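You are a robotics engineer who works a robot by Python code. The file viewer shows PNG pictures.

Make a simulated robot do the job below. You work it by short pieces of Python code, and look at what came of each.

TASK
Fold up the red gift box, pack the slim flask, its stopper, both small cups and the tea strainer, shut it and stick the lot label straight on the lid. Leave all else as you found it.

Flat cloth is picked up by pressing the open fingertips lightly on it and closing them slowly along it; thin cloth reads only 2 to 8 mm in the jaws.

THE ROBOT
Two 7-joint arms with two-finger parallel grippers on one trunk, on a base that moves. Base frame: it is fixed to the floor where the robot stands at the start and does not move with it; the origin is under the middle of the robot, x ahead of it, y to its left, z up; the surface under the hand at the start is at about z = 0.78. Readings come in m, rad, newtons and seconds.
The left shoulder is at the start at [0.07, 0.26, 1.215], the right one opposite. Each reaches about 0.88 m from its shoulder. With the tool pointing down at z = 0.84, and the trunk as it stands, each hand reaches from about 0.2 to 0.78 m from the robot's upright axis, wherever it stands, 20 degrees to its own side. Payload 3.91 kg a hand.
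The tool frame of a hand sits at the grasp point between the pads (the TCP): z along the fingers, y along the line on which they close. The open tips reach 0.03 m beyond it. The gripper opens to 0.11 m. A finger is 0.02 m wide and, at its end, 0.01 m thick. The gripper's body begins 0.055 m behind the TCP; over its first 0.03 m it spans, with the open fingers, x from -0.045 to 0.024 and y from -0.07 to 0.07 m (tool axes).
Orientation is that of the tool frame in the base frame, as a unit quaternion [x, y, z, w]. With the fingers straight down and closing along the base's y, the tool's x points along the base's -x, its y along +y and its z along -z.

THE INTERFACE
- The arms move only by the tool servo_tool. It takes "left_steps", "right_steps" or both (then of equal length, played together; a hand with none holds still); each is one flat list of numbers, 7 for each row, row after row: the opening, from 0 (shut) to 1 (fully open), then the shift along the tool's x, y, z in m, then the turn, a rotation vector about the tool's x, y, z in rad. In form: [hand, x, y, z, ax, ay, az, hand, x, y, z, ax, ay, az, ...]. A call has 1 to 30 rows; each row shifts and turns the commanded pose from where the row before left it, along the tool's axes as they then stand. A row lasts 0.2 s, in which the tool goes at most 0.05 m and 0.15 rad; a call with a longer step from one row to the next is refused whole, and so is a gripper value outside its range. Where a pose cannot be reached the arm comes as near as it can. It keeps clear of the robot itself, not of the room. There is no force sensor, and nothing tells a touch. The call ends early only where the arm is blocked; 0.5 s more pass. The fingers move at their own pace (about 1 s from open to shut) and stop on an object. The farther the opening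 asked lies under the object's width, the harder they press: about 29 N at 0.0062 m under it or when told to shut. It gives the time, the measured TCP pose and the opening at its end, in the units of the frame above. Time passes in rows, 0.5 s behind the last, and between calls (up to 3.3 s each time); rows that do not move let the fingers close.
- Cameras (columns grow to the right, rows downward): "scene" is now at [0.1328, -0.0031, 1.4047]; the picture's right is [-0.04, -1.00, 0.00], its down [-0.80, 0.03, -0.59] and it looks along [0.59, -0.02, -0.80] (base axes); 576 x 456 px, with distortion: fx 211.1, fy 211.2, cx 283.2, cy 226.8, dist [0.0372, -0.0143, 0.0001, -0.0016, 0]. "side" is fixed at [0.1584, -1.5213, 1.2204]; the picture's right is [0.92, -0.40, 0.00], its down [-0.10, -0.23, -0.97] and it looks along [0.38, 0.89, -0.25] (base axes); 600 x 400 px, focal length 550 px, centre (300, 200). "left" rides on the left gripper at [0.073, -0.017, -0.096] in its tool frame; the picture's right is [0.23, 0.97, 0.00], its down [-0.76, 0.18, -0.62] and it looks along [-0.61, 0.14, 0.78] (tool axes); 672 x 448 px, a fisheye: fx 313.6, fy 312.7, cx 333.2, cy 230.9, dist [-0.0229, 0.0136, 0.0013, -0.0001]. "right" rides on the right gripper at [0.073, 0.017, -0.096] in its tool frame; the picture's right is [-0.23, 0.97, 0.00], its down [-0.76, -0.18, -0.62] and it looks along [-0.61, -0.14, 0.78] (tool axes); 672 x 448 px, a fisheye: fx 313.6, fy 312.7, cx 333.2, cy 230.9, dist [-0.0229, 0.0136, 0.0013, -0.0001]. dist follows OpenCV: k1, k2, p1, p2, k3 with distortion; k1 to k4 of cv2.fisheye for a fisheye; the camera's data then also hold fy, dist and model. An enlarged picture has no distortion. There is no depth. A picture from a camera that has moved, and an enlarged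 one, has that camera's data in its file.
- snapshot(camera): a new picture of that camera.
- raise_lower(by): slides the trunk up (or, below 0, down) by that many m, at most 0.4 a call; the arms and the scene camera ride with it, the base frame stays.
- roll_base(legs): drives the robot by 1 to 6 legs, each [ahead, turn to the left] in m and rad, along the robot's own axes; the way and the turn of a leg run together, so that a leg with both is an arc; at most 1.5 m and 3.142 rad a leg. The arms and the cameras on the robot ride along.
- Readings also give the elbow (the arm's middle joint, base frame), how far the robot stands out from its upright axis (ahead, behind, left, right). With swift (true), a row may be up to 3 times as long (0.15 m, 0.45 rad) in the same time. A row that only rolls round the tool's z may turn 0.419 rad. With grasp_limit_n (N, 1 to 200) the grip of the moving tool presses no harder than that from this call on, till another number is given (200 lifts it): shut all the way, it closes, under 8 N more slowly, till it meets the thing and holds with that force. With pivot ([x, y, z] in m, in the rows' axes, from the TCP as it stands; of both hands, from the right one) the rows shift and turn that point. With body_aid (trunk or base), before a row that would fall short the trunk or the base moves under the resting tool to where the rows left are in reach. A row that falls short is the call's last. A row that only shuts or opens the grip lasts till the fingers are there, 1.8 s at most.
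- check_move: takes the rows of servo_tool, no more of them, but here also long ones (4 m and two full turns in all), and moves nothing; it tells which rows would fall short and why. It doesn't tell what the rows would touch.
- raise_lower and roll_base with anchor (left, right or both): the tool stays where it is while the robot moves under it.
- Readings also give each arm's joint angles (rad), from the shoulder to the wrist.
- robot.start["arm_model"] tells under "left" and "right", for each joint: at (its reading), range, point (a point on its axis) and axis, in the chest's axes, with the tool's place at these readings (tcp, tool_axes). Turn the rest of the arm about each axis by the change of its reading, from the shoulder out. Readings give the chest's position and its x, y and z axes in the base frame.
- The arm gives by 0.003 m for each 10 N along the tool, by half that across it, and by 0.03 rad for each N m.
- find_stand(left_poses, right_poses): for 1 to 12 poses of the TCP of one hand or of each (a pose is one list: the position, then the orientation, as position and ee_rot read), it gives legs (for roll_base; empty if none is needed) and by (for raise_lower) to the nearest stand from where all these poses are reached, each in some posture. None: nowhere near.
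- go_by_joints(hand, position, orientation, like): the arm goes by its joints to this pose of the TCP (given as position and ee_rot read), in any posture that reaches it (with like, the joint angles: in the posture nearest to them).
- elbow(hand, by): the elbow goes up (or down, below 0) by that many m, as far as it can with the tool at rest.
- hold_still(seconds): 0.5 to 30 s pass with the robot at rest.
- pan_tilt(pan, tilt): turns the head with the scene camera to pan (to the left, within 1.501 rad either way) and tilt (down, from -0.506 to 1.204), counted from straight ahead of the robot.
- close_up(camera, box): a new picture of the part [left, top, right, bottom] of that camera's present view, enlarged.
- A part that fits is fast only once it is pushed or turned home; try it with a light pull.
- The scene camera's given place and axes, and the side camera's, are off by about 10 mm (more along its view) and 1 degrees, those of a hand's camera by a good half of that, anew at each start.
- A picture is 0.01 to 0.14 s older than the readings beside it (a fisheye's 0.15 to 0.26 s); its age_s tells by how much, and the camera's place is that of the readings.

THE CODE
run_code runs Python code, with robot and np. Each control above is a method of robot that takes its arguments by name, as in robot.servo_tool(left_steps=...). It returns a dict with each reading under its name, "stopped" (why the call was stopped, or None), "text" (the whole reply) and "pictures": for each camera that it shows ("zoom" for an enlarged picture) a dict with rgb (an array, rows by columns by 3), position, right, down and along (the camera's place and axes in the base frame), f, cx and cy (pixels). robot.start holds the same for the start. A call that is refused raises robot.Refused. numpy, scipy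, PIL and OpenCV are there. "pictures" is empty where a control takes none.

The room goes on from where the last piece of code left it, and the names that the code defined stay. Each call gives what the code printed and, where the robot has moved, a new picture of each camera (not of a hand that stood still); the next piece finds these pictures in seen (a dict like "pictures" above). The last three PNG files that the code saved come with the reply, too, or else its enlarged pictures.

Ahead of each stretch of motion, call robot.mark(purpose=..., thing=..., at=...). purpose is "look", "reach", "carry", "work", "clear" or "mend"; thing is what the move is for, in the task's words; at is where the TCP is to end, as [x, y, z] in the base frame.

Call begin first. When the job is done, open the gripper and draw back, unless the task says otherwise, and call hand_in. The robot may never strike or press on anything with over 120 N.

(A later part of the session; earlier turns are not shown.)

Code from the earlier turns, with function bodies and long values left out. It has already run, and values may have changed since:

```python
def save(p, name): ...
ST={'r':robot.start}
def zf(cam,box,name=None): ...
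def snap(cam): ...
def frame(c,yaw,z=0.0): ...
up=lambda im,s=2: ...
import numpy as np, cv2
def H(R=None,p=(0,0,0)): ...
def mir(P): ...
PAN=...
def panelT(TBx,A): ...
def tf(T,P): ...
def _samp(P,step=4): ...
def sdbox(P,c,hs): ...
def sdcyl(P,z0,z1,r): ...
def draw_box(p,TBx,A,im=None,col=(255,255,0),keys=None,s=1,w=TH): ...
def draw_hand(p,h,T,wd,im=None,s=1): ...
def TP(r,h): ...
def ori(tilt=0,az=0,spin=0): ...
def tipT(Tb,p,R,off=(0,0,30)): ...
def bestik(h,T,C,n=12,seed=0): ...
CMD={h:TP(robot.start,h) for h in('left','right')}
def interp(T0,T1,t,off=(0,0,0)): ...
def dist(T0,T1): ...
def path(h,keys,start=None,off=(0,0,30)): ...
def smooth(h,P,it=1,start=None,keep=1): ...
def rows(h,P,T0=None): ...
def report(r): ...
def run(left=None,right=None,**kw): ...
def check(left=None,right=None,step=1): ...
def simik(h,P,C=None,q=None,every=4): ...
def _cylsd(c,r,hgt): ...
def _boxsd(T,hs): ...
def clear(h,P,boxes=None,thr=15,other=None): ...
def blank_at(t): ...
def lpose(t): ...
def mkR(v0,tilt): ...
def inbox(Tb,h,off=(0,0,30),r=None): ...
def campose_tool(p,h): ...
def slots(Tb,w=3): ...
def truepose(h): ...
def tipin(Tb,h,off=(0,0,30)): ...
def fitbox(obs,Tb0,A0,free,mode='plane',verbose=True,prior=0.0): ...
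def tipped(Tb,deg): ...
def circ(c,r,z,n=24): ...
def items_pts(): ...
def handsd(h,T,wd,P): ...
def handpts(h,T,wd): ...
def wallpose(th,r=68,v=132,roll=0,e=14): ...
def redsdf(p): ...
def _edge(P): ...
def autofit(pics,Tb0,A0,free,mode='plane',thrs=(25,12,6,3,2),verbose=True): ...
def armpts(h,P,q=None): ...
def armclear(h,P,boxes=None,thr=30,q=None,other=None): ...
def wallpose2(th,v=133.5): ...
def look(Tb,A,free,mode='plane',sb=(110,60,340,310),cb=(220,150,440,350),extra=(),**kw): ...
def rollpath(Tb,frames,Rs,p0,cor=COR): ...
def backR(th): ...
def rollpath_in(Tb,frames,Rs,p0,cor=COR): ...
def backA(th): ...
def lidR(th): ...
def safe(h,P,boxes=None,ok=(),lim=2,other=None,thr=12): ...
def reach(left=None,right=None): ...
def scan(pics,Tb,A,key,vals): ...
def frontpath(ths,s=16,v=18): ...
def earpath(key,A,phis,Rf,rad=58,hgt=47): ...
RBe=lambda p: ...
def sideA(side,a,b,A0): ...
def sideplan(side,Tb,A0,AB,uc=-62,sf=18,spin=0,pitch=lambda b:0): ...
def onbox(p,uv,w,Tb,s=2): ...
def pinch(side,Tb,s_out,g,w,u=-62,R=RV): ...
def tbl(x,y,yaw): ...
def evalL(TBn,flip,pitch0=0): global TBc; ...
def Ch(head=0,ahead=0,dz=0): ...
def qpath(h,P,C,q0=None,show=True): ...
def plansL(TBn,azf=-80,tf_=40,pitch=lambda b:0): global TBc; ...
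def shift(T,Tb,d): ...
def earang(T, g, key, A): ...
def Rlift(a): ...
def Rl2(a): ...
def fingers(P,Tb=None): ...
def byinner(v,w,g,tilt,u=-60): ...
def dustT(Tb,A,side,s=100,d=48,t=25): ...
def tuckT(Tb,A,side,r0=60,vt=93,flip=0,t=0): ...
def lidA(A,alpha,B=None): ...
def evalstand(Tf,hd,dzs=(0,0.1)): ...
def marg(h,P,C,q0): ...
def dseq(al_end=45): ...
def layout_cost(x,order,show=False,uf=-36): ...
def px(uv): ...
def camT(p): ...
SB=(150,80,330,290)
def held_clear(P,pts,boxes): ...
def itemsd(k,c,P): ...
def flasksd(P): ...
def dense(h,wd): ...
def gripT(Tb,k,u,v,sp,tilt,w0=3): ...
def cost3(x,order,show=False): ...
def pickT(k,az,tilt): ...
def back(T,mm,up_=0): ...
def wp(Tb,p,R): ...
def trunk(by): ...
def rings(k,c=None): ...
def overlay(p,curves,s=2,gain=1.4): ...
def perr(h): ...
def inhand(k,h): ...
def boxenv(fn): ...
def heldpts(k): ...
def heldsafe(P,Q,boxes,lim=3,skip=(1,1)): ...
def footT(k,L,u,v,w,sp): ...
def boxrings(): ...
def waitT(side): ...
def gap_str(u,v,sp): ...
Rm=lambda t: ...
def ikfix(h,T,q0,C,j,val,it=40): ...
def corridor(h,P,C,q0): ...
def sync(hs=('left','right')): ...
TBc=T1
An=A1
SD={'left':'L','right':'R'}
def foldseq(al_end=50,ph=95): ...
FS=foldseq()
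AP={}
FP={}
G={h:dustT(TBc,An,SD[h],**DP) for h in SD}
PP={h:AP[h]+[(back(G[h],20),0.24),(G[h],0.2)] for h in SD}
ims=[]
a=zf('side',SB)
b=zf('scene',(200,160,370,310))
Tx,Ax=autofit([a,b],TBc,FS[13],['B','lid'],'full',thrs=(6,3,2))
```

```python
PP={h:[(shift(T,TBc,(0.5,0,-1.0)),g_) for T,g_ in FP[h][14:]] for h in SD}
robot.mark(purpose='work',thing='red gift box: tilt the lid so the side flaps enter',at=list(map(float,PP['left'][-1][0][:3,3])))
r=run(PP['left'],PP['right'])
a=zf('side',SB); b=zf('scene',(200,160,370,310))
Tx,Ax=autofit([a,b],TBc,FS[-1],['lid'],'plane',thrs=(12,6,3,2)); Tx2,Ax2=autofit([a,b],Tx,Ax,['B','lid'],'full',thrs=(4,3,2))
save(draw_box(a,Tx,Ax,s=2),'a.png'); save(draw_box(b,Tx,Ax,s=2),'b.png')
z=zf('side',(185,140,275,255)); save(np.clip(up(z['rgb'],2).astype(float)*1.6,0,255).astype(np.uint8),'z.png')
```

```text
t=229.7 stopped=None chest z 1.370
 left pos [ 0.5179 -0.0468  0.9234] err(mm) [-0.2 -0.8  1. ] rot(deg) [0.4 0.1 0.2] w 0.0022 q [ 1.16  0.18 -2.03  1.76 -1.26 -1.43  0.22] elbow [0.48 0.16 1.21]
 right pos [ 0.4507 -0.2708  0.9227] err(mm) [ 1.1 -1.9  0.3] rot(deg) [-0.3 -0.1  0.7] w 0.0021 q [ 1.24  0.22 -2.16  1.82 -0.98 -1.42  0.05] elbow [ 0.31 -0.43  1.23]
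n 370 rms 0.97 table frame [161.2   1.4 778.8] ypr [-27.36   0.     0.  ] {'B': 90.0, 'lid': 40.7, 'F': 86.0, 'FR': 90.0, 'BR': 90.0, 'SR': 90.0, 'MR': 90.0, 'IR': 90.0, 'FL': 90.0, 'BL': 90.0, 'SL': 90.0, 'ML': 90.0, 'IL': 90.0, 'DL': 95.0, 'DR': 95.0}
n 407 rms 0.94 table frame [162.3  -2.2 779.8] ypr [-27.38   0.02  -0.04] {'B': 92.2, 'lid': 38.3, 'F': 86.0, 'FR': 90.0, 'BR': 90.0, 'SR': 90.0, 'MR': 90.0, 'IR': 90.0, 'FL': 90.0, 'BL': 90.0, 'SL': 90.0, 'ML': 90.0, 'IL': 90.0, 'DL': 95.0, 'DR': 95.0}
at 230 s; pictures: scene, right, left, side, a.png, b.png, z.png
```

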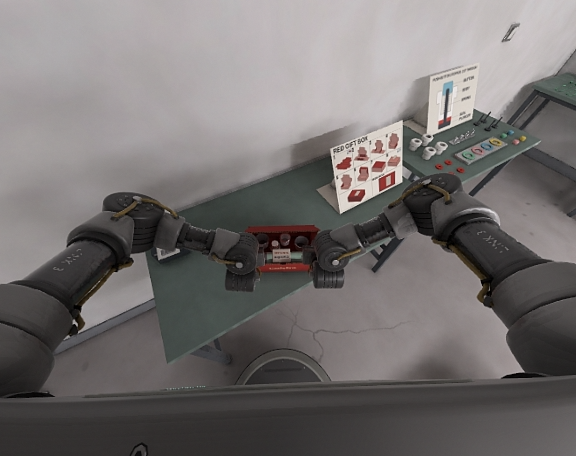

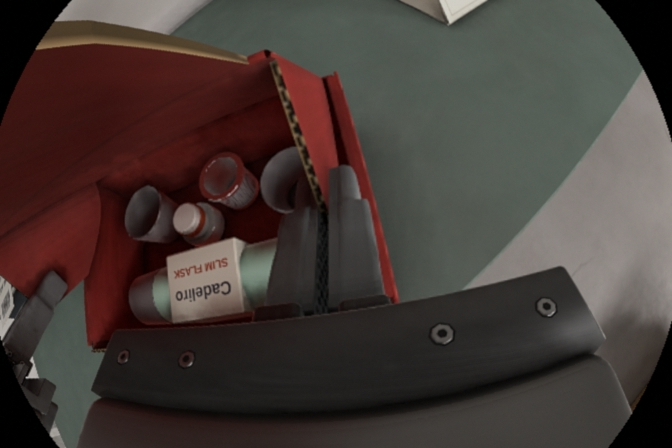

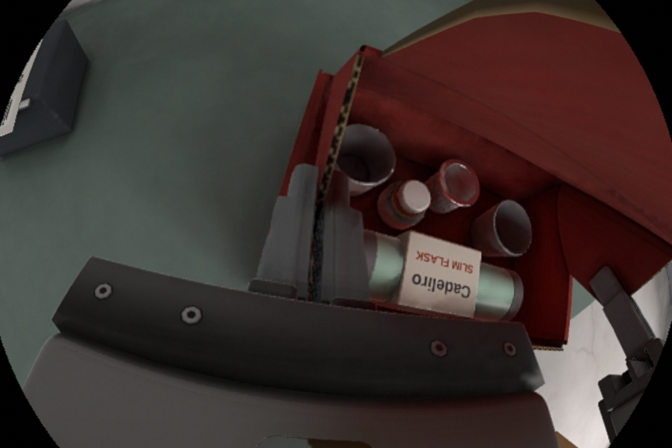

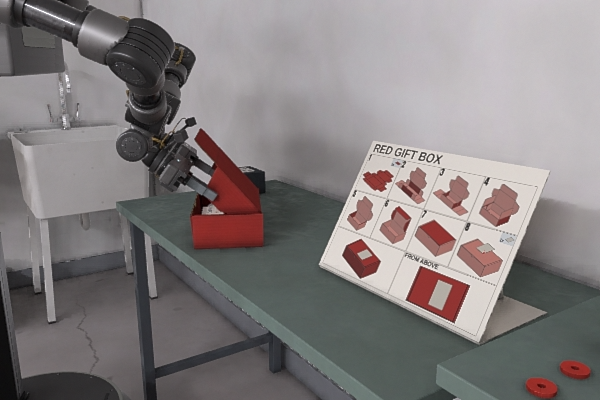

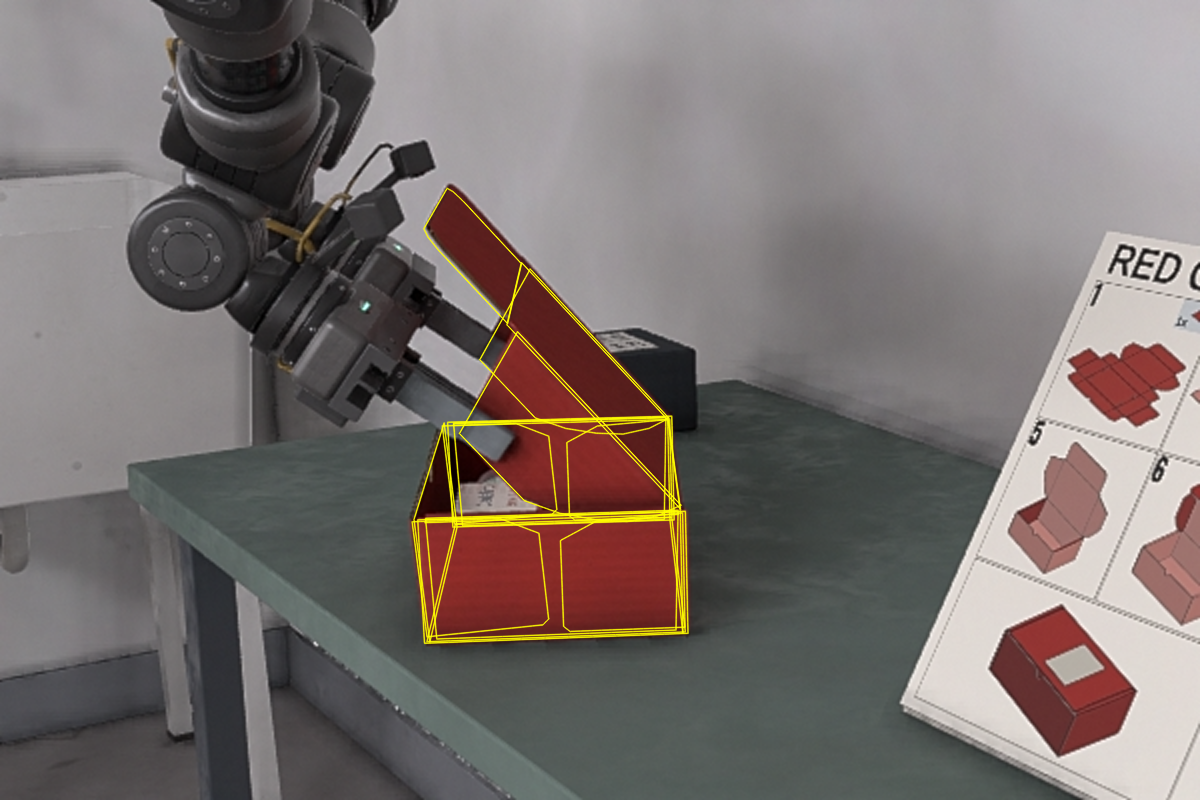

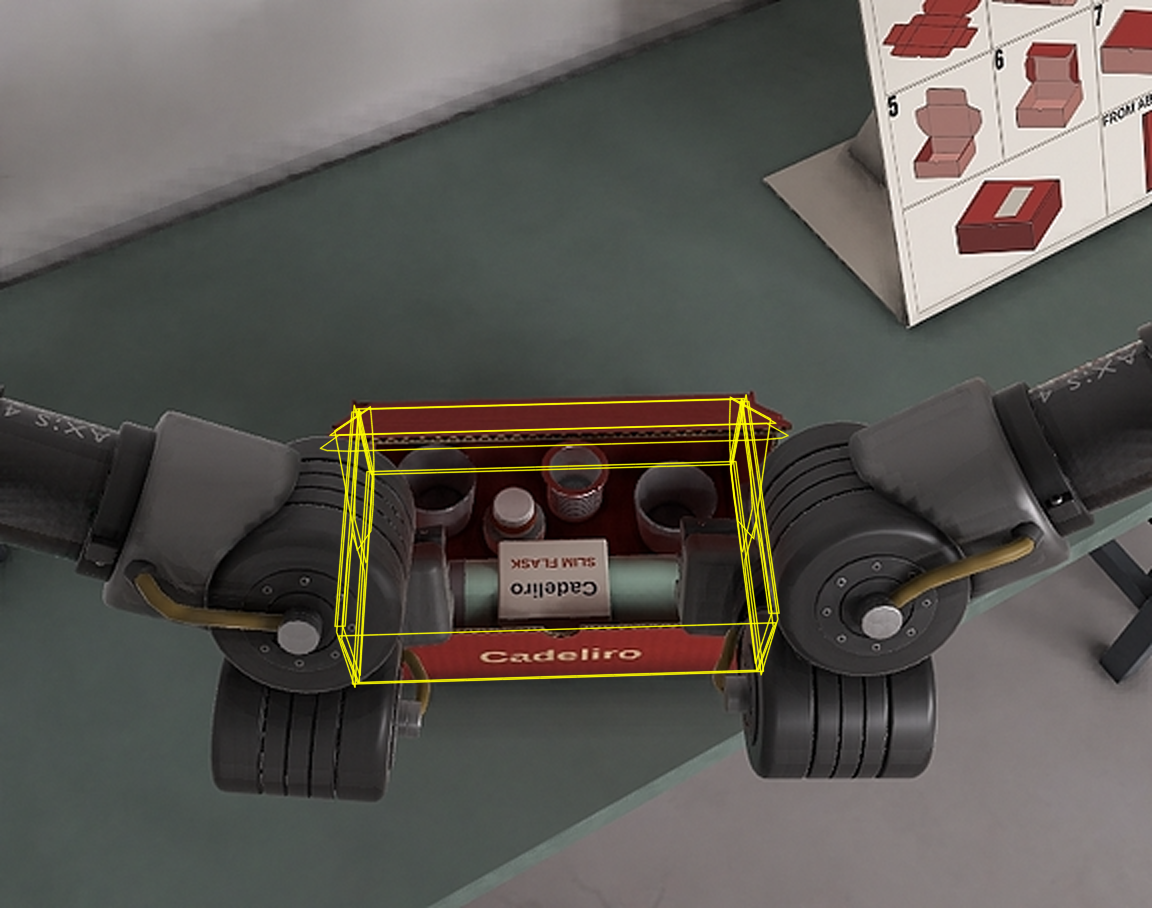

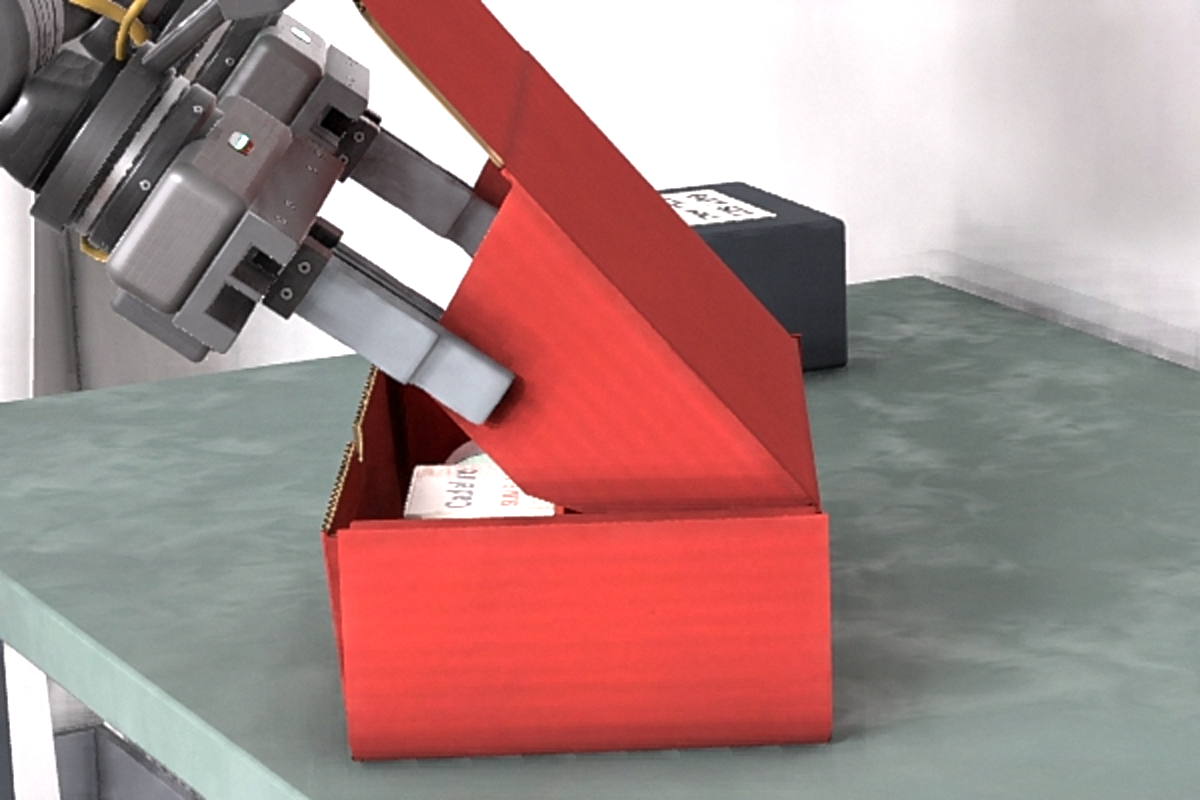

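```python
cl=snap('left'); cr=snap('right')
TBc,An=autofit([a,b,cl,cr],Tx2@H(None,(0,0,-0.001)),dict(Ax2,B=91,lid=39.5),['lid'],'plane',thrs=(4,3,2)); TBc=frame(TBc[:2,3],np.arctan2(TBc[1,0],TBc[0,0]),0.7788)
al0=180-An['B']-An['lid']; print('alpha',al0)
for h,sd in SD.items(): print(h,'tips in flap',np.round(tf(np.linalg.inv(panelT(TBc,An)['D'+sd])@truepose(h),[0,0,.03])*1e3,1))
A7=dict(An,DL=89); TPp=dict(r0=54,vt=98,flip=1)
Gk=tuckT(TBc,A7,'L',**TPp); pre=back(Gk,38)
T0=CMD['left']; T1_=back(T0,40); print(np.degrees(dist(T1_,pre)[1]),tipin(TBc,'left'),tf(np.linalg.inv(TBc)@pre,[0,0,.03])*1e3)
Rm=lambda t: interp(T1_,pre,t)[:3,:3]
P1=[(T0,17/110)]
P2=[(back(T0,18),17/110),(T1_,18/110)]+smooth('left',path('left',[(wp(TBc,(-78,165,160),Rm(0.18)),0.2,-3),(wp(TBc,(-85,185,215),Rm(0.6)),0.24,-7),(back(Gk,52),0.26,-6),(pre,0.26,-1)],start=(T1_,18/110)),start=(T1_,18/110))
clear('left',P2[1:]+[(Gk,0.2)],(TBc,A7),30,other=[(CMD['right'],0)]); armclear('left',P2,(TBc,A7),thr=60,other=armpts('right',[(CMD['right'],0)]))
TS=[lidA(dict(An,DL=89,DR=89,T=p),np.interp(p,[0,92],[al0,37]),91) for p in np.linspace(0,92,14)[1:]]
PT_=[(tuckT(TBc,A,'L',**TPp),0) for A in TS]
clear('left',[(T,3/110) for T,_ in PT_],[(TBc,A) for A in TS],25); armclear('left',P2+PT_,None,thr=60)
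print(max(dist(PT_[i][0],PT_[i+1][0])[1] for i in range(len(PT_)-1)))
check(P2+[(Gk,0)]); check(P2[::3]+[(Gk,0)]+PT_)
```

```text
n 595 rms 1.02 table frame [162.    0.  778.8] ypr [-27.22   0.02  -0.04] {'B': 91.0, 'lid': 39.5, 'F': 86.0, 'FR': 90.0, 'BR': 90.0, 'SR': 90.0, 'MR': 90.0, 'IR': 90.0, 'FL': 90.0, 'BL': 90.0, 'SL': 90.0, 'ML': 90.0, 'IL': 90.0, 'DL': 95.0, 'DR': 95.0}
alpha 49.48136266187414
left tips in flap [267.5 177.    3.1]
right tips in flap [ 267.4 -176.2   -0.7]
125.70062962394708 [-29.9754 115.5913 126.9947] [-58.6287 136.     244.5612]
left gaps: {'f+/DL': (15.0, 1), 'f-/DL': (9.7, 0), 'f+/T': (9.5, 19), 'f-/T': (9.5, 19)}
left arm gaps {} max ik err 0.0000 q end [ 0.95  0.79 -1.7   1.43  0.15  0.93  0.27] q range [ 0.81  0.27 -2.52  1.43 -1.4  -1.68 -0.48] [ 1.52  0.96 -1.48  2.16  0.15  0.93  0.27]
left gaps: {'f+/T': (-0.0, 12), 'f-/T': (-0.0, 12), 'f-/DL': (4.0, 12), 'f+/DL': (19.5, 12)}
left arm gaps {'disp': (44.4, 32)} max ik err 0.0000 q end [ 0.82  0.54 -1.92  1.05  0.59  1.01 -1.38] q range [ 0.81  0.27 -2.52  1.05 -1.4  -1.68 -1.38] [ 1.52  0.96 -1.48  2.16  0.59  1.01  0.27]
0.1402725988784598
21 rows: every row is in reach
21 rows: every row is in reach
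at 230 s; pictures: scene, side
```

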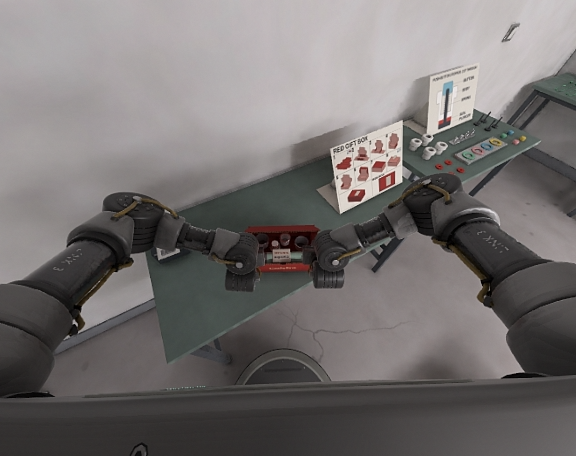

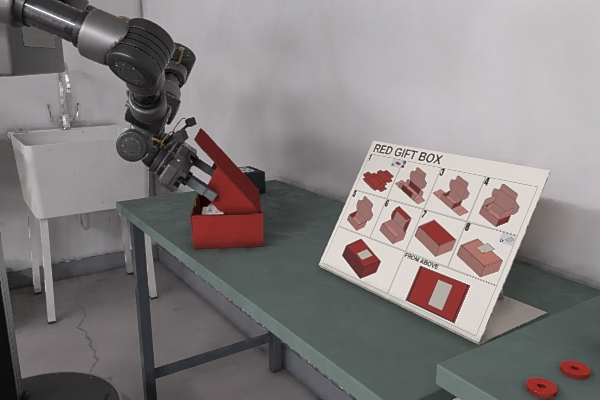

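```python
def leave(h,A):
    sd=SD[h]; sv=1 if sd=='L' else -1; Af=dict(A,DL=94,DR=94)
    return [(shift(dustT(TBc,Af,sd,s=120,d=64,t=9),TBc,(0,sv*2,0)),19/110),(shift(dustT(TBc,Af,sd,s=140,d=73,t=4),TBc,(0,sv*5,0)),20/110)]
PLv=leave('left',An); T1_=PLv[-1][0]; Rm=lambda t: interp(T1_,pre,t)[:3,:3]; print(np.degrees(dist(T1_,pre)[1]),tf(np.linalg.inv(TBc)@T1_,[0,0,.03])*1e3)
P2=PLv+smooth('left',path('left',[(wp(TBc,(-78,165,166),Rm(0.2)),0.2,-3),(wp(TBc,(-80,180,218),Rm(0.62)),0.24,-6),(back(Gk,52),0.26,-5),(pre,0.26,-1)],start=PLv[-1]),start=PLv[-1])
safe('left',P2+[(Gk,0.2)],(TBc,A7),thr=30,other=[(CMD['right'],0)]); armclear('left',P2,(TBc,A7),thr=60,other=armpts('right',[(CMD['right'],0)])); reach(P2+[(Gk,0)])
robot.mark(purpose='clear',thing='red gift box: left side flap',at=list(map(float,PLv[-1][0][:3,3])))
r=run(left=[(T0,18/110)])
robot.mark(purpose='reach',thing='red gift box: front flap of the lid',at=list(map(float,Gk[:3,3])))
r=run(left=P2)
c=snap('left'); save(draw_box(c,TBc,A7,s=2,keys=['T','lid','DL','SL']),'a.png'); print(perr('left')*1e3)
z=zf('side',(165,110,285,255)); save(draw_box(z,TBc,A7,s=2,keys=['T','lid','SR']),'b.png')
```

```text
120.16109581358015 [-66.43   121.9078 141.6027]
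left gaps: {'f+/DL': (10.7, 0), 'f-/DL': (3.7, 0), 'cam/T': (28.0, 0), 'body/T': (27.9, 3), 'f+/T': (9.5, 19), 'f-/T': (9.5, 19)}
left arm gaps {} max ik err 0.0000 q end [ 0.62  0.68 -0.87  1.35 -0.84  0.84 -0.29] q range [ 0.62  0.26 -1.82  1.35 -1.4  -1.54 -0.53] [ 1.07  0.9  -0.87  2.11 -0.84  0.84  0.15]
20 rows: every row is in reach
t=230.5 stopped=None chest z 1.370
 left pos [ 0.5183 -0.0465  0.9235] err(mm) [ 0.2 -0.5  1.1] rot(deg) [ 0.4 -0.   0.1] w 0.0183 q [ 1.17  0.18 -2.05  1.76 -1.24 -1.43  0.22] elbow [0.48 0.17 1.21]
 right pos [ 0.4496 -0.2709  0.9214] err(mm) [-0. -2. -1.] rot(deg) [-0.6 -0.2  0.7] w 0.0021 q [ 1.23  0.22 -2.16  1.81 -0.98 -1.42  0.05] elbow [ 0.3  -0.43  1.23]
t=234.9 stopped=None chest z 1.373
 left pos [0.5299 0.0043 1.0255] err(mm) [ 1.3 -0.1  2.1] rot(deg) [0.2 0.  0.3] w 0.0280 q [ 0.6   0.65 -0.78  1.32 -0.95  0.8  -0.35] elbow [0.39 0.37 1.13]
 right pos [ 0.4491 -0.2712  0.921 ] err(mm) [-0.5 -2.3 -1.4] rot(deg) [-0.5 -0.4  0.6] w 0.0021 q [ 1.24  0.22 -2.18  1.81 -0.97 -1.42  0.06] elbow [ 0.3  -0.43  1.24]
[ 0.5302 -0.9493  1.2668]
at 235 s; pictures: scene, left, side, a.png, b.png
```

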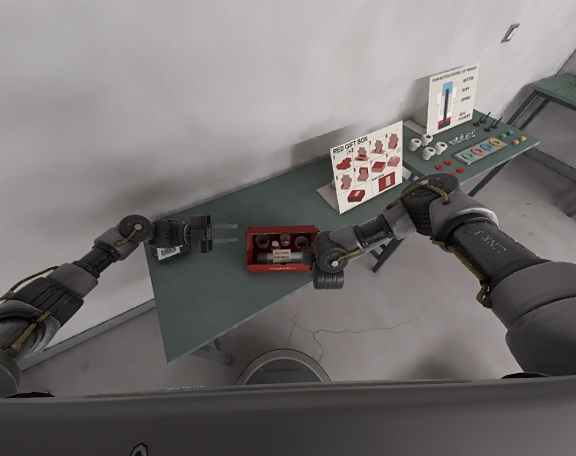

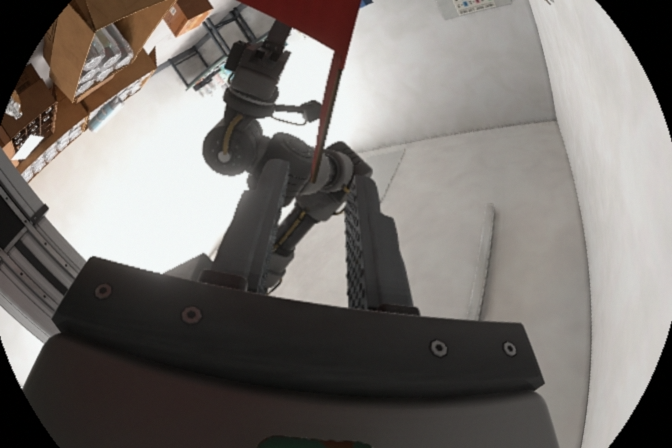

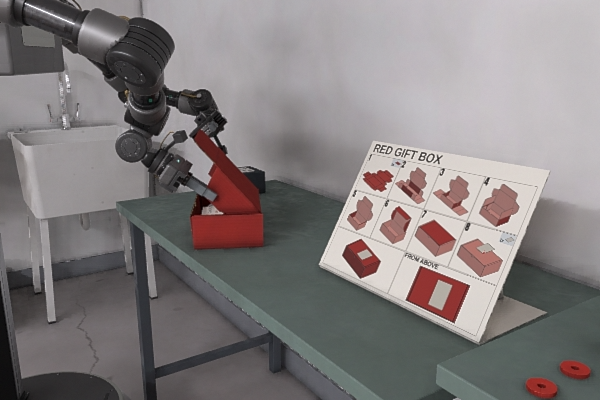

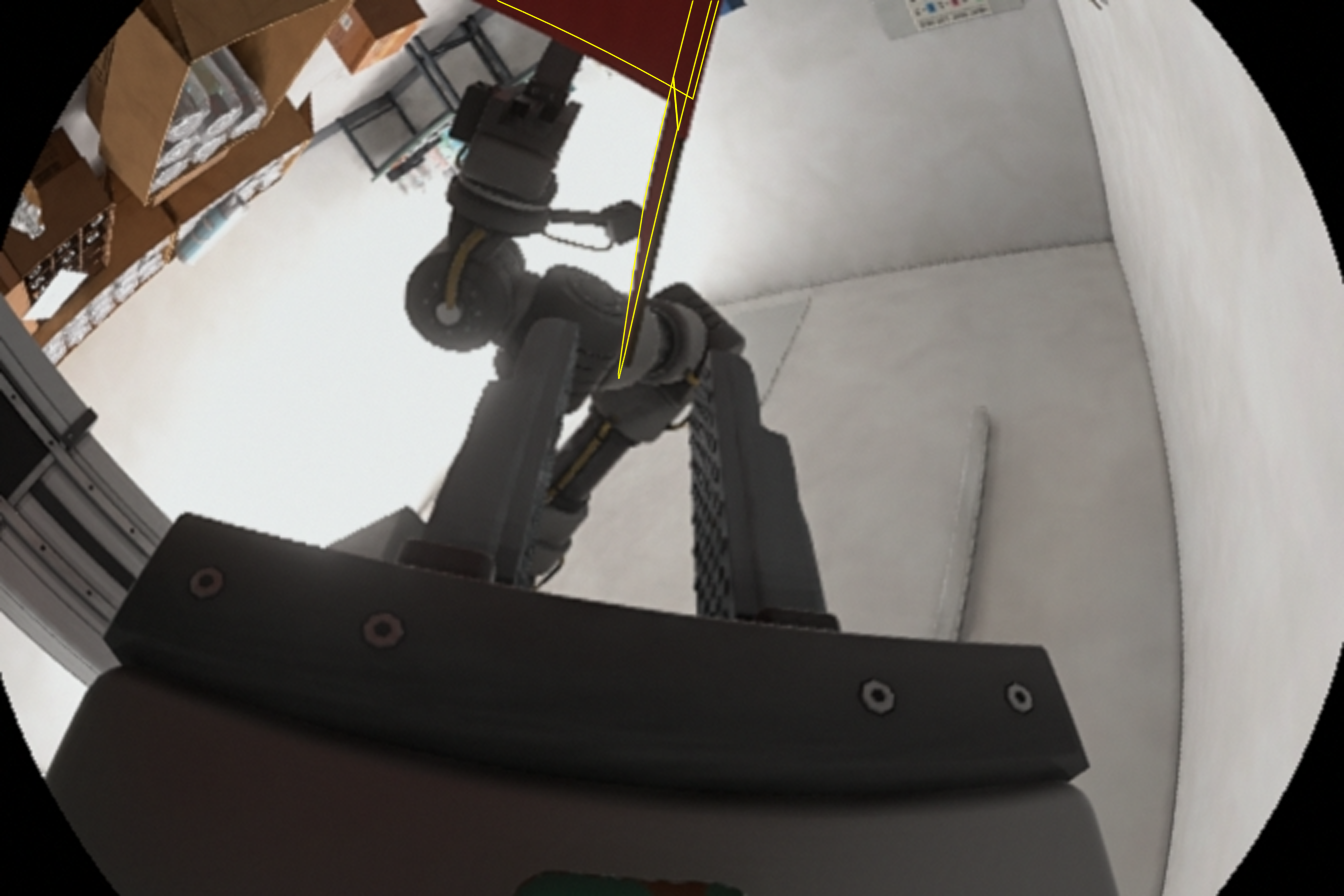

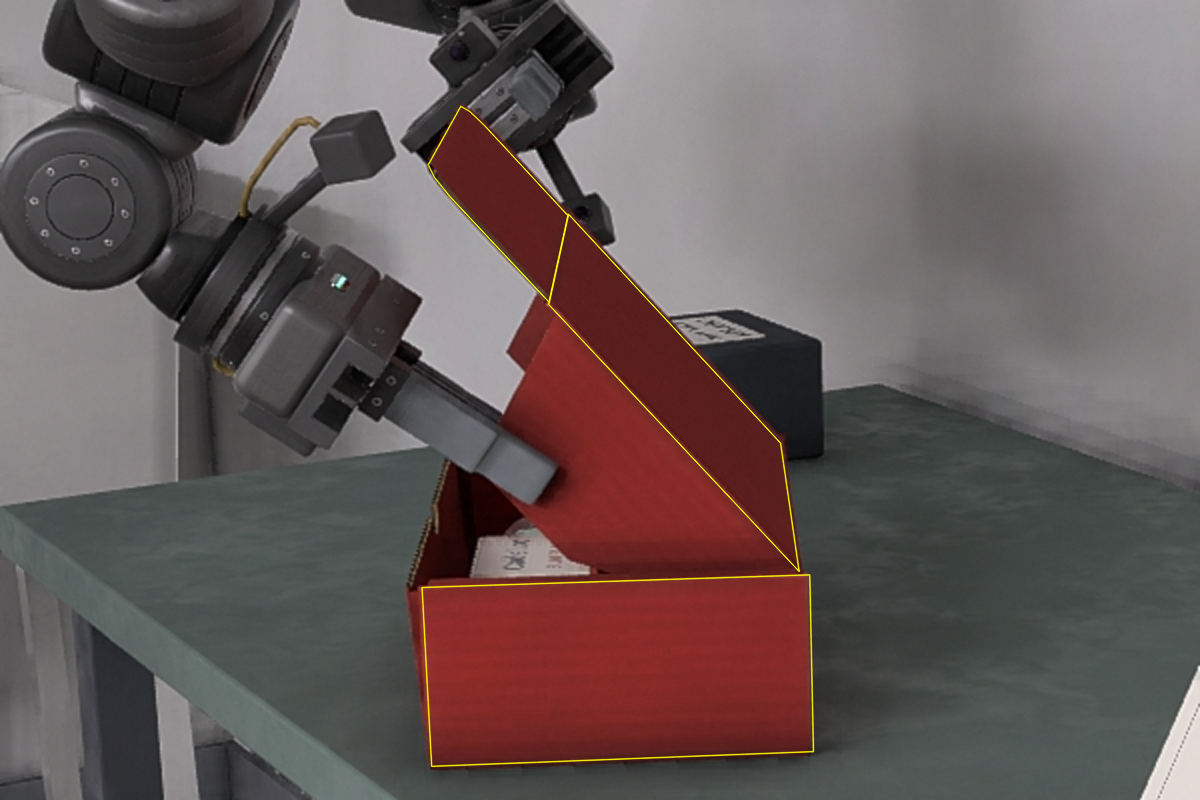

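```python
import inspect
a=zf('side',(150,80,330,290)); b=zf('scene',(200,140,400,320)); l=snap('left')
save(draw_box(a,TBc,A7,s=2),'a.png'); save(draw_box(b,TBc,A7,s=2),'b.png'); save(draw_box(l,TBc,A7,s=2),'c.png')
print(np.round(TBc,4))
for i,(T,g) in enumerate(PT_): print(i,np.round(tf(np.linalg.inv(TBc),tf(T,[0,0,0.03]))*1e3,1),g, TS[i] if i<len(TS) else None)
print(np.round(tipin(TBc,'left'),1),np.round(tipin(TBc,'right'),1))
```

```text
[[ 0.9559  0.2936  0.      0.5359]
 [-0.2936  0.9559 -0.     -0.1715]
 [-0.      0.      1.      0.7788]
 [ 0.      0.      0.      1.    ]]
0 [-66.   98.  237.5] 0 {'B': 91, 'lid': np.float64(40.47874215827002), 'F': 86, 'FR': 90, 'BR': 90, 'SR': 90, 'MR': 90, 'IR': 90, 'FL': 90, 'BL': 90, 'SL': 90, 'ML': 90, 'IL': 90, 'DL': 89, 'DR': 89, 'T': np.float64(7.076923076923077)}
1 [-72.6  98.  229.7] 0 {'B': 91, 'lid': np.float64(41.438846978414176), 'F': 86, 'FR': 90, 'BR': 90, 'SR': 90, 'MR': 90, 'IR': 90, 'FL': 90, 'BL': 90, 'SL': 90, 'ML': 90, 'IL': 90, 'DL': 89, 'DR': 89, 'T': np.float64(14.153846153846153)}
2 [-78.3  98.  221.3] 0 {'B': 91, 'lid': np.float64(42.39895179855836), 'F': 86, 'FR': 90, 'BR': 90, 'SR': 90, 'MR': 90, 'IR': 90, 'FL': 90, 'BL': 90, 'SL': 90, 'ML': 90, 'IL': 90, 'DL': 89, 'DR': 89, 'T': np.float64(21.23076923076923)}
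3 [-83.   98.  212.4] 0 {'B': 91, 'lid': np.float64(43.35905661870251), 'F': 86, 'FR': 90, 'BR': 90, 'SR': 90, 'MR': 90, 'IR': 90, 'FL': 90, 'BL': 90, 'SL': 90, 'ML': 90, 'IL': 90, 'DL': 89, 'DR': 89, 'T': np.float64(28.307692307692307)}
4 [-86.6  98.  203.2] 0 {'B': 91, 'lid': np.float64(44.31916143884669), 'F': 86, 'FR': 90, 'BR': 90, 'SR': 90, 'MR': 90, 'IR': 90, 'FL': 90, 'BL': 90, 'SL': 90, 'ML': 90, 'IL': 90, 'DL': 89, 'DR': 89, 'T': np.float64(35.38461538461539)}
5 [-89.2  98.  193.7] 0 {'B': 91, 'lid': np.float64(45.279266258990845), 'F': 86, 'FR': 90, 'BR': 90, 'SR': 90, 'MR': 90, 'IR': 90, 'FL': 90, 'BL': 90, 'SL': 90, 'ML': 90, 'IL': 90, 'DL': 89, 'DR': 89, 'T': np.float64(42.46153846153846)}
6 [-90.6  98.  184.2] 0 {'B': 91, 'lid': np.float64(46.239371079135026), 'F': 86, 'FR': 90, 'BR': 90, 'SR': 90, 'MR': 90, 'IR': 90, 'FL': 90, 'BL': 90, 'SL': 90, 'ML': 90, 'IL': 90, 'DL': 89, 'DR': 89, 'T': np.float64(49.53846153846153)}
7 [-91.   98.  174.8] 0 {'B': 91, 'lid': np.float64(47.19947589927918), 'F': 86, 'FR': 90, 'BR': 90, 'SR': 90, 'MR': 90, 'IR': 90, 'FL': 90, 'BL': 90, 'SL': 90, 'ML': 90, 'IL': 90, 'DL': 89, 'DR': 89, 'T': np.float64(56.61538461538461)}
8 [-90.3  98.  165.6] 0 {'B': 91, 'lid': np.float64(48.15958071942333), 'F': 86, 'FR': 90, 'BR': 90, 'SR': 90, 'MR': 90, 'IR': 90, 'FL': 90, 'BL': 90, 'SL': 90, 'ML': 90, 'IL': 90, 'DL': 89, 'DR': 89, 'T': np.float64(63.69230769230769)}
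9 [-88.6  98.  156.8] 0 {'B': 91, 'lid': np.float64(49.11968553956751), 'F': 86, 'FR': 90, 'BR': 90, 'SR': 90, 'MR': 90, 'IR': 90, 'FL': 90, 'BL': 90, 'SL': 90, 'ML': 90, 'IL': 90, 'DL': 89, 'DR': 89, 'T': np.float64(70.76923076923077)}
10 [-86.   98.  148.6] 0 {'B': 91, 'lid': np.float64(50.079790359711666), 'F': 86, 'FR': 90, 'BR': 90, 'SR': 90, 'MR': 90, 'IR': 90, 'FL': 90, 'BL': 90, 'SL': 90, 'ML': 90, 'IL': 90, 'DL': 89, 'DR': 89, 'T': np.float64(77.84615384615384)}
11 [-82.5  98.  140.9] 0 {'B': 91, 'lid': np.float64(51.03989517985582), 'F': 86, 'FR': 90, 'BR': 90, 'SR': 90, 'MR': 90, 'IR': 90, 'FL': 90, 'BL': 90, 'SL': 90, 'ML': 90, 'IL': 90, 'DL': 89, 'DR': 89, 'T': np.float64(84.92307692307692)}
12 [-78.2  98.  134.1] 0 {'B': 91, 'lid': np.float64(52.0), 'F': 86, 'FR': 90, 'BR': 90, 'SR': 90, 'MR': 90, 'IR': 90, 'FL': 90, 'BL': 90, 'SL': 90, 'ML': 90, 'IL': 90, 'DL': 89, 'DR': 89, 'T': np.float64(92.0)}
[-57.7 135.2 245.7] [ -30.  -121.4  126.3]
at 235 s; pictures: a.png, b.png, c.png
```

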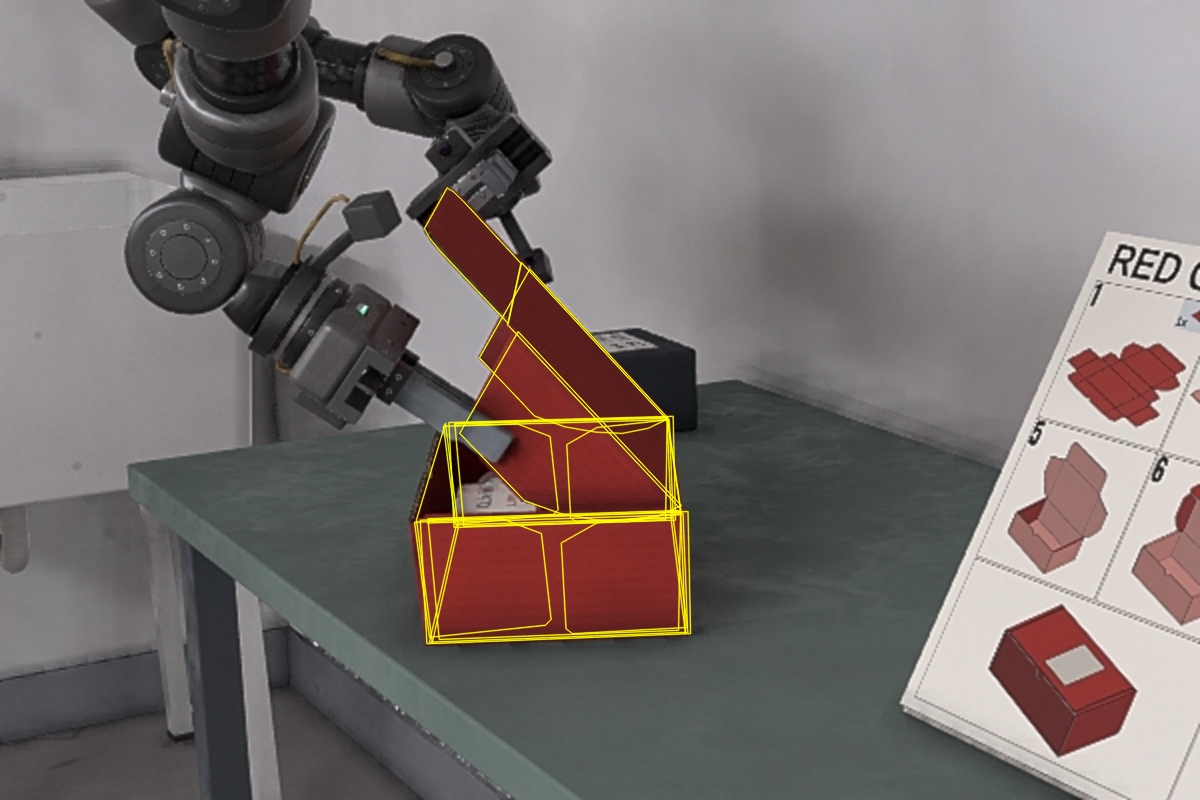

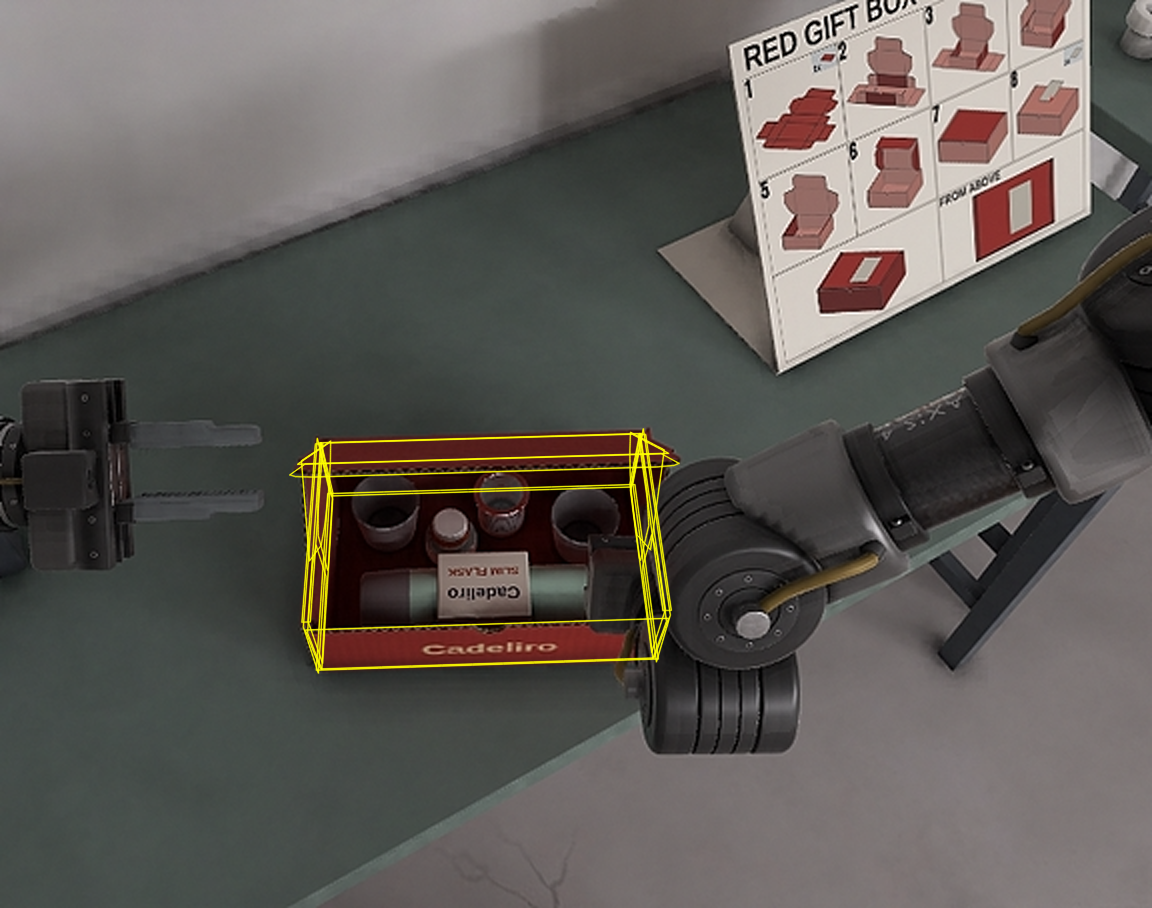

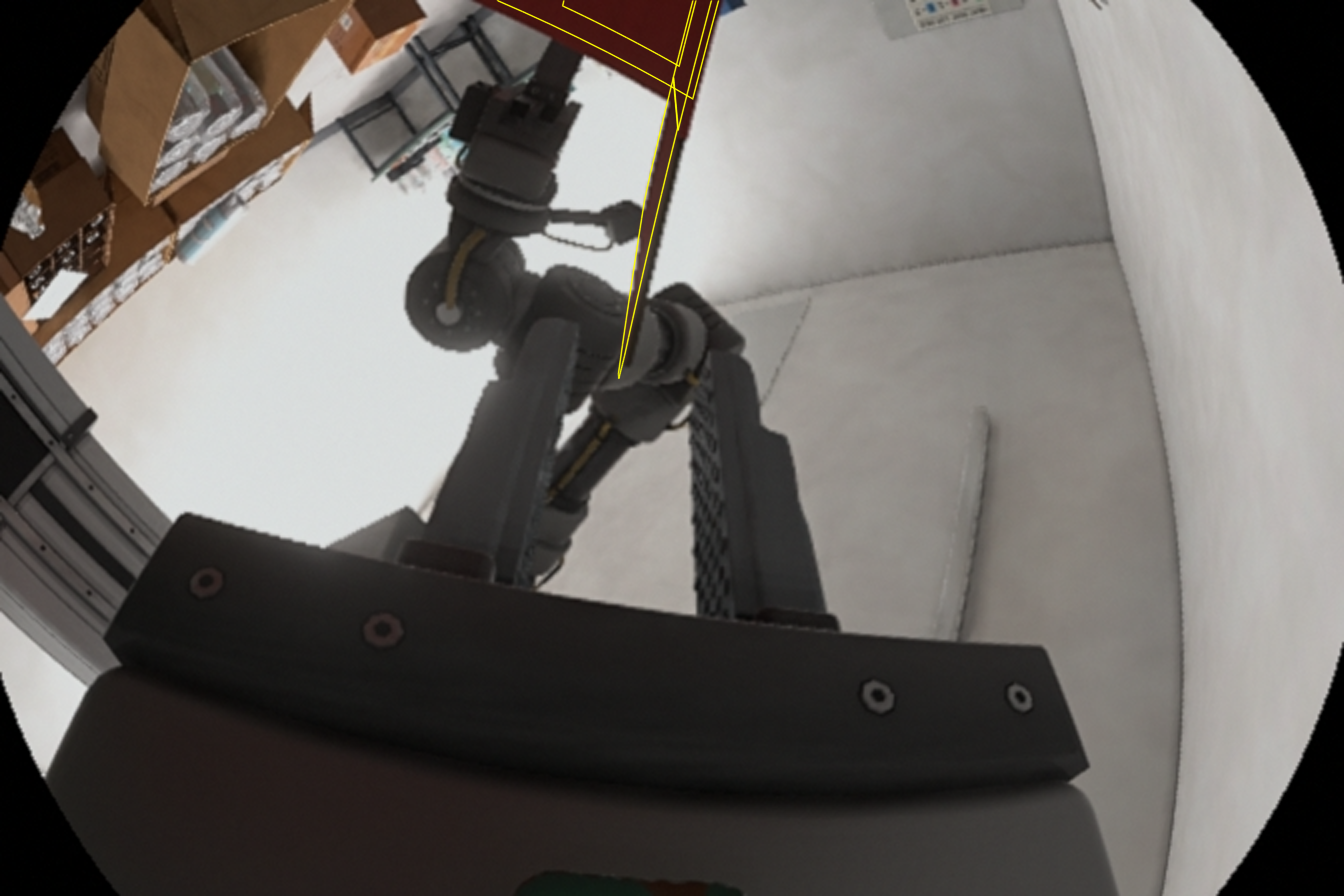

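```python
I4=np.eye(4)
print({k:np.round(np.array(PAN[k] if not isinstance(PAN[k],dict) else 0),1).tolist() for k in ['T','DL','F','ML','lid']} if not isinstance(PAN['T'],(tuple,dict)) else {k:PAN[k] for k in ['T','DL','F','ML','lid']})
def P3(A,key,p): return tf(panelT(I4,A)[key],np.array(p)/1e3)*1e3
print('front top in/out',P3(A7,'F',(-162.3,0,3)),P3(A7,'F',(-162.3,0,0)))
for B in (91,88,86):
  for ph in (94,97,100,103):
    o=[]
    for al in (30,28,26,24):
        A=dict(lidA(A7,al,B),T=ph,DL=89,DR=89); o.append(np.round(P3(A,'T',(397.5,0,0))[[0,2]],1))
    print(B,ph,*o)
```

```text
{'T': [[321.5, -117.0], [321.5, 117.0], [382.0, 117.0], [392.0, 112.0], [397.0, 101.0], [397.0, -101.0], [392.0, -112.0], [382.0, -117.0]], 'DL': [[163.5, 122.0], [168.0, 138.0], [178.0, 155.0], [192.0, 169.0], [210.0, 183.0], [231.0, 194.0], [290.0, 194.0], [314.0, 122.0]], 'F': [[-81.3, -130.0], [-81.3, 130.0], [-162.3, 130.0], [-162.3, -130.0]], 'ML': [[-78.5, 214.0], [78.5, 214.0], [78.5, 220.0], [-78.5, 220.0]], 'lid': [[162.3, -122.0], [162.3, 122.0], [321.5, 122.0], [321.5, -122.0]]}
front top in/out [-85.4539   0.      82.4073] [-88.4466   0.      82.1981]
91 94 [-92.6  94.4] [-93.   88.4] [-93.1  82.4] [-93.   76.3]
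91 97 [-89.1  92.7] [-89.3  86.8] [-89.4  80.9] [-89.2  75. ]
91 100 [-85.4  91.2] [-85.6  85.4] [-85.6  79.6] [-85.4  73.9]
91 103 [-81.6  89.8] [-81.8  84.2] [-81.8  78.6] [-81.5  72.9]
88 94 [-88.4  94.4] [-88.7  88.4] [-88.8  82.3] [-88.7  76.3]
88 97 [-84.8  92.7] [-85.1  86.8] [-85.1  80.9] [-85.  75.]
88 100 [-81.1  91.1] [-81.4  85.4] [-81.4  79.6] [-81.2  73.8]
88 103 [-77.4  89.8] [-77.6  84.2] [-77.5  78.5] [-77.3  72.9]
86 94 [-85.6  94.3] [-85.9  88.2] [-86.   82.2] [-85.9  76.2]
86 97 [-82.   92.5] [-82.3  86.6] [-82.3  80.7] [-82.1  74.8]
86 100 [-78.3  91. ] [-78.5  85.2] [-78.5  79.4] [-78.3  73.7]
86 103 [-74.6  89.7] [-74.7  84. ] [-74.7  78.4] [-74.5  72.7]
at 235 s; pictures: none, as the robot has not moved
```

```python
print('ML top',P3(A7,'ML',(0,217,0)),P3(A7,'ML',(0,217,3)))
def edgegap(A,r0,op=0):
    Tl=panelT(I4,A); Tk=tuckT(I4,A,'L',r0=r0,vt=98,flip=1)
    half=10+max(op,3)/2
    c=np.array([[x,y,30-24] for x in(-10,10) for y in(-half,half)])/1e3
    w=np.array([tf(Tk,p) for p in c]); q=np.array([tf(np.linalg.inv(Tl['DL']),p) for p in w])*1e3
    e0=np.array([314,122.]); e1=np.array([290,194.]); n=np.array([(e1-e0)[1],-(e1-e0)[0]]); n/=np.linalg.norm(n)
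    return np.min((q[:,:2]-e0)@n), w[:,2].min()*1e3
for r0 in (46,50,54):
  for ph in (95,98,100,102):
    A=dict(lidA(A7,24,87),T=ph,DL=89,DR=89); g,lw=edgegap(A,r0); print(r0,ph,'gap %.1f lowest finger w %.1f'%(g,lw),'tip',np.round(P3(A,'T',(397,0,0))[[0,2]],1))
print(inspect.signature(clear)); 
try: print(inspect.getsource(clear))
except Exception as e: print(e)
```

```text
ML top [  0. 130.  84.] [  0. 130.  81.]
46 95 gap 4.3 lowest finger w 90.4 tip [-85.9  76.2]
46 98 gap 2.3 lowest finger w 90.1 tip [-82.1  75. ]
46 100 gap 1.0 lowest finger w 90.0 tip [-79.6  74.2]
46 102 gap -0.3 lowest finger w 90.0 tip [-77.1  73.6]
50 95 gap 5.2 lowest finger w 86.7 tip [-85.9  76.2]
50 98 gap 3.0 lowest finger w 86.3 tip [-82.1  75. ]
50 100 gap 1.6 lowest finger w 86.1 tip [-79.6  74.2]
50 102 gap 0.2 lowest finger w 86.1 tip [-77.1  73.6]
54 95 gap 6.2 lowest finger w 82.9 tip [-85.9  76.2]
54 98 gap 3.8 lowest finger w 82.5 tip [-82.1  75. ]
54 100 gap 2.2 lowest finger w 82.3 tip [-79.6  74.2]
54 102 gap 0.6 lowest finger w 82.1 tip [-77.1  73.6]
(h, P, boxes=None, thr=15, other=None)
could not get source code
at 235 s; pictures: none, as the robot has not moved
```

```python
TPp=dict(r0=48,vt=100,flip=1); Gk=tuckT(TBc,A7,'L',**TPp)
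n=16; TS=[]; 
for i in range(1,n+1):
    f=i/n; e=f
    TS.append(dict(lidA(A7,al0+(31-al0)*f**1.5,91+(87.5-91)*f**2),T=99*f,DL=89,DR=89))
PT_=[(tuckT(TBc,A,'L',**TPp),0) for A in TS]
print([round(np.degrees(dist(a[0],b[0])[1]),1) for a,b in zip([(Gk,0)]+PT_[:-1],PT_)])
DS=[dict(lidA(A7,a,87.5),T=99,DL=89,DR=89) for a in (28.5,26,23.5)]
PD_=[(tuckT(TBc,A,'L',**TPp),0) for A in DS]
Pin=path('left',[(Gk,0.26,14)])
print(len(Pin))
reach(Pin+PT_+PD_,None)
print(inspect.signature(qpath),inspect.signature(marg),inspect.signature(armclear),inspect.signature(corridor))
print(ST['r'].keys())
for k,v in ST['r'].items():
    if 'joint' in k: print(k,v)
```

```text
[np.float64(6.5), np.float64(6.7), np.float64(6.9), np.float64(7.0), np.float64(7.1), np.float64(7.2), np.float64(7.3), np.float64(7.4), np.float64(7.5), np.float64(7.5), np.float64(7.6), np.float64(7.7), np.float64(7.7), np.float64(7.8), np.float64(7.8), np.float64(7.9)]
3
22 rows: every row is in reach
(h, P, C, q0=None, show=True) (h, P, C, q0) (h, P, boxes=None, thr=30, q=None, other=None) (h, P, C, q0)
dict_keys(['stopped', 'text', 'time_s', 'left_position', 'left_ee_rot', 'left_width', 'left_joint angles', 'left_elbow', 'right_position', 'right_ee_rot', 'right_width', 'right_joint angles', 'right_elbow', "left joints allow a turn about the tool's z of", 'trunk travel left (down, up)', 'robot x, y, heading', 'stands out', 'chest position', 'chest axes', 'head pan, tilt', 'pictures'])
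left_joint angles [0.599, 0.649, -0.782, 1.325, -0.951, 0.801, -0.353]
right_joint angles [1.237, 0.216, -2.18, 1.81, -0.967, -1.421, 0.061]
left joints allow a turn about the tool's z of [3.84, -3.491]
at 235 s; pictures: scene, side
```

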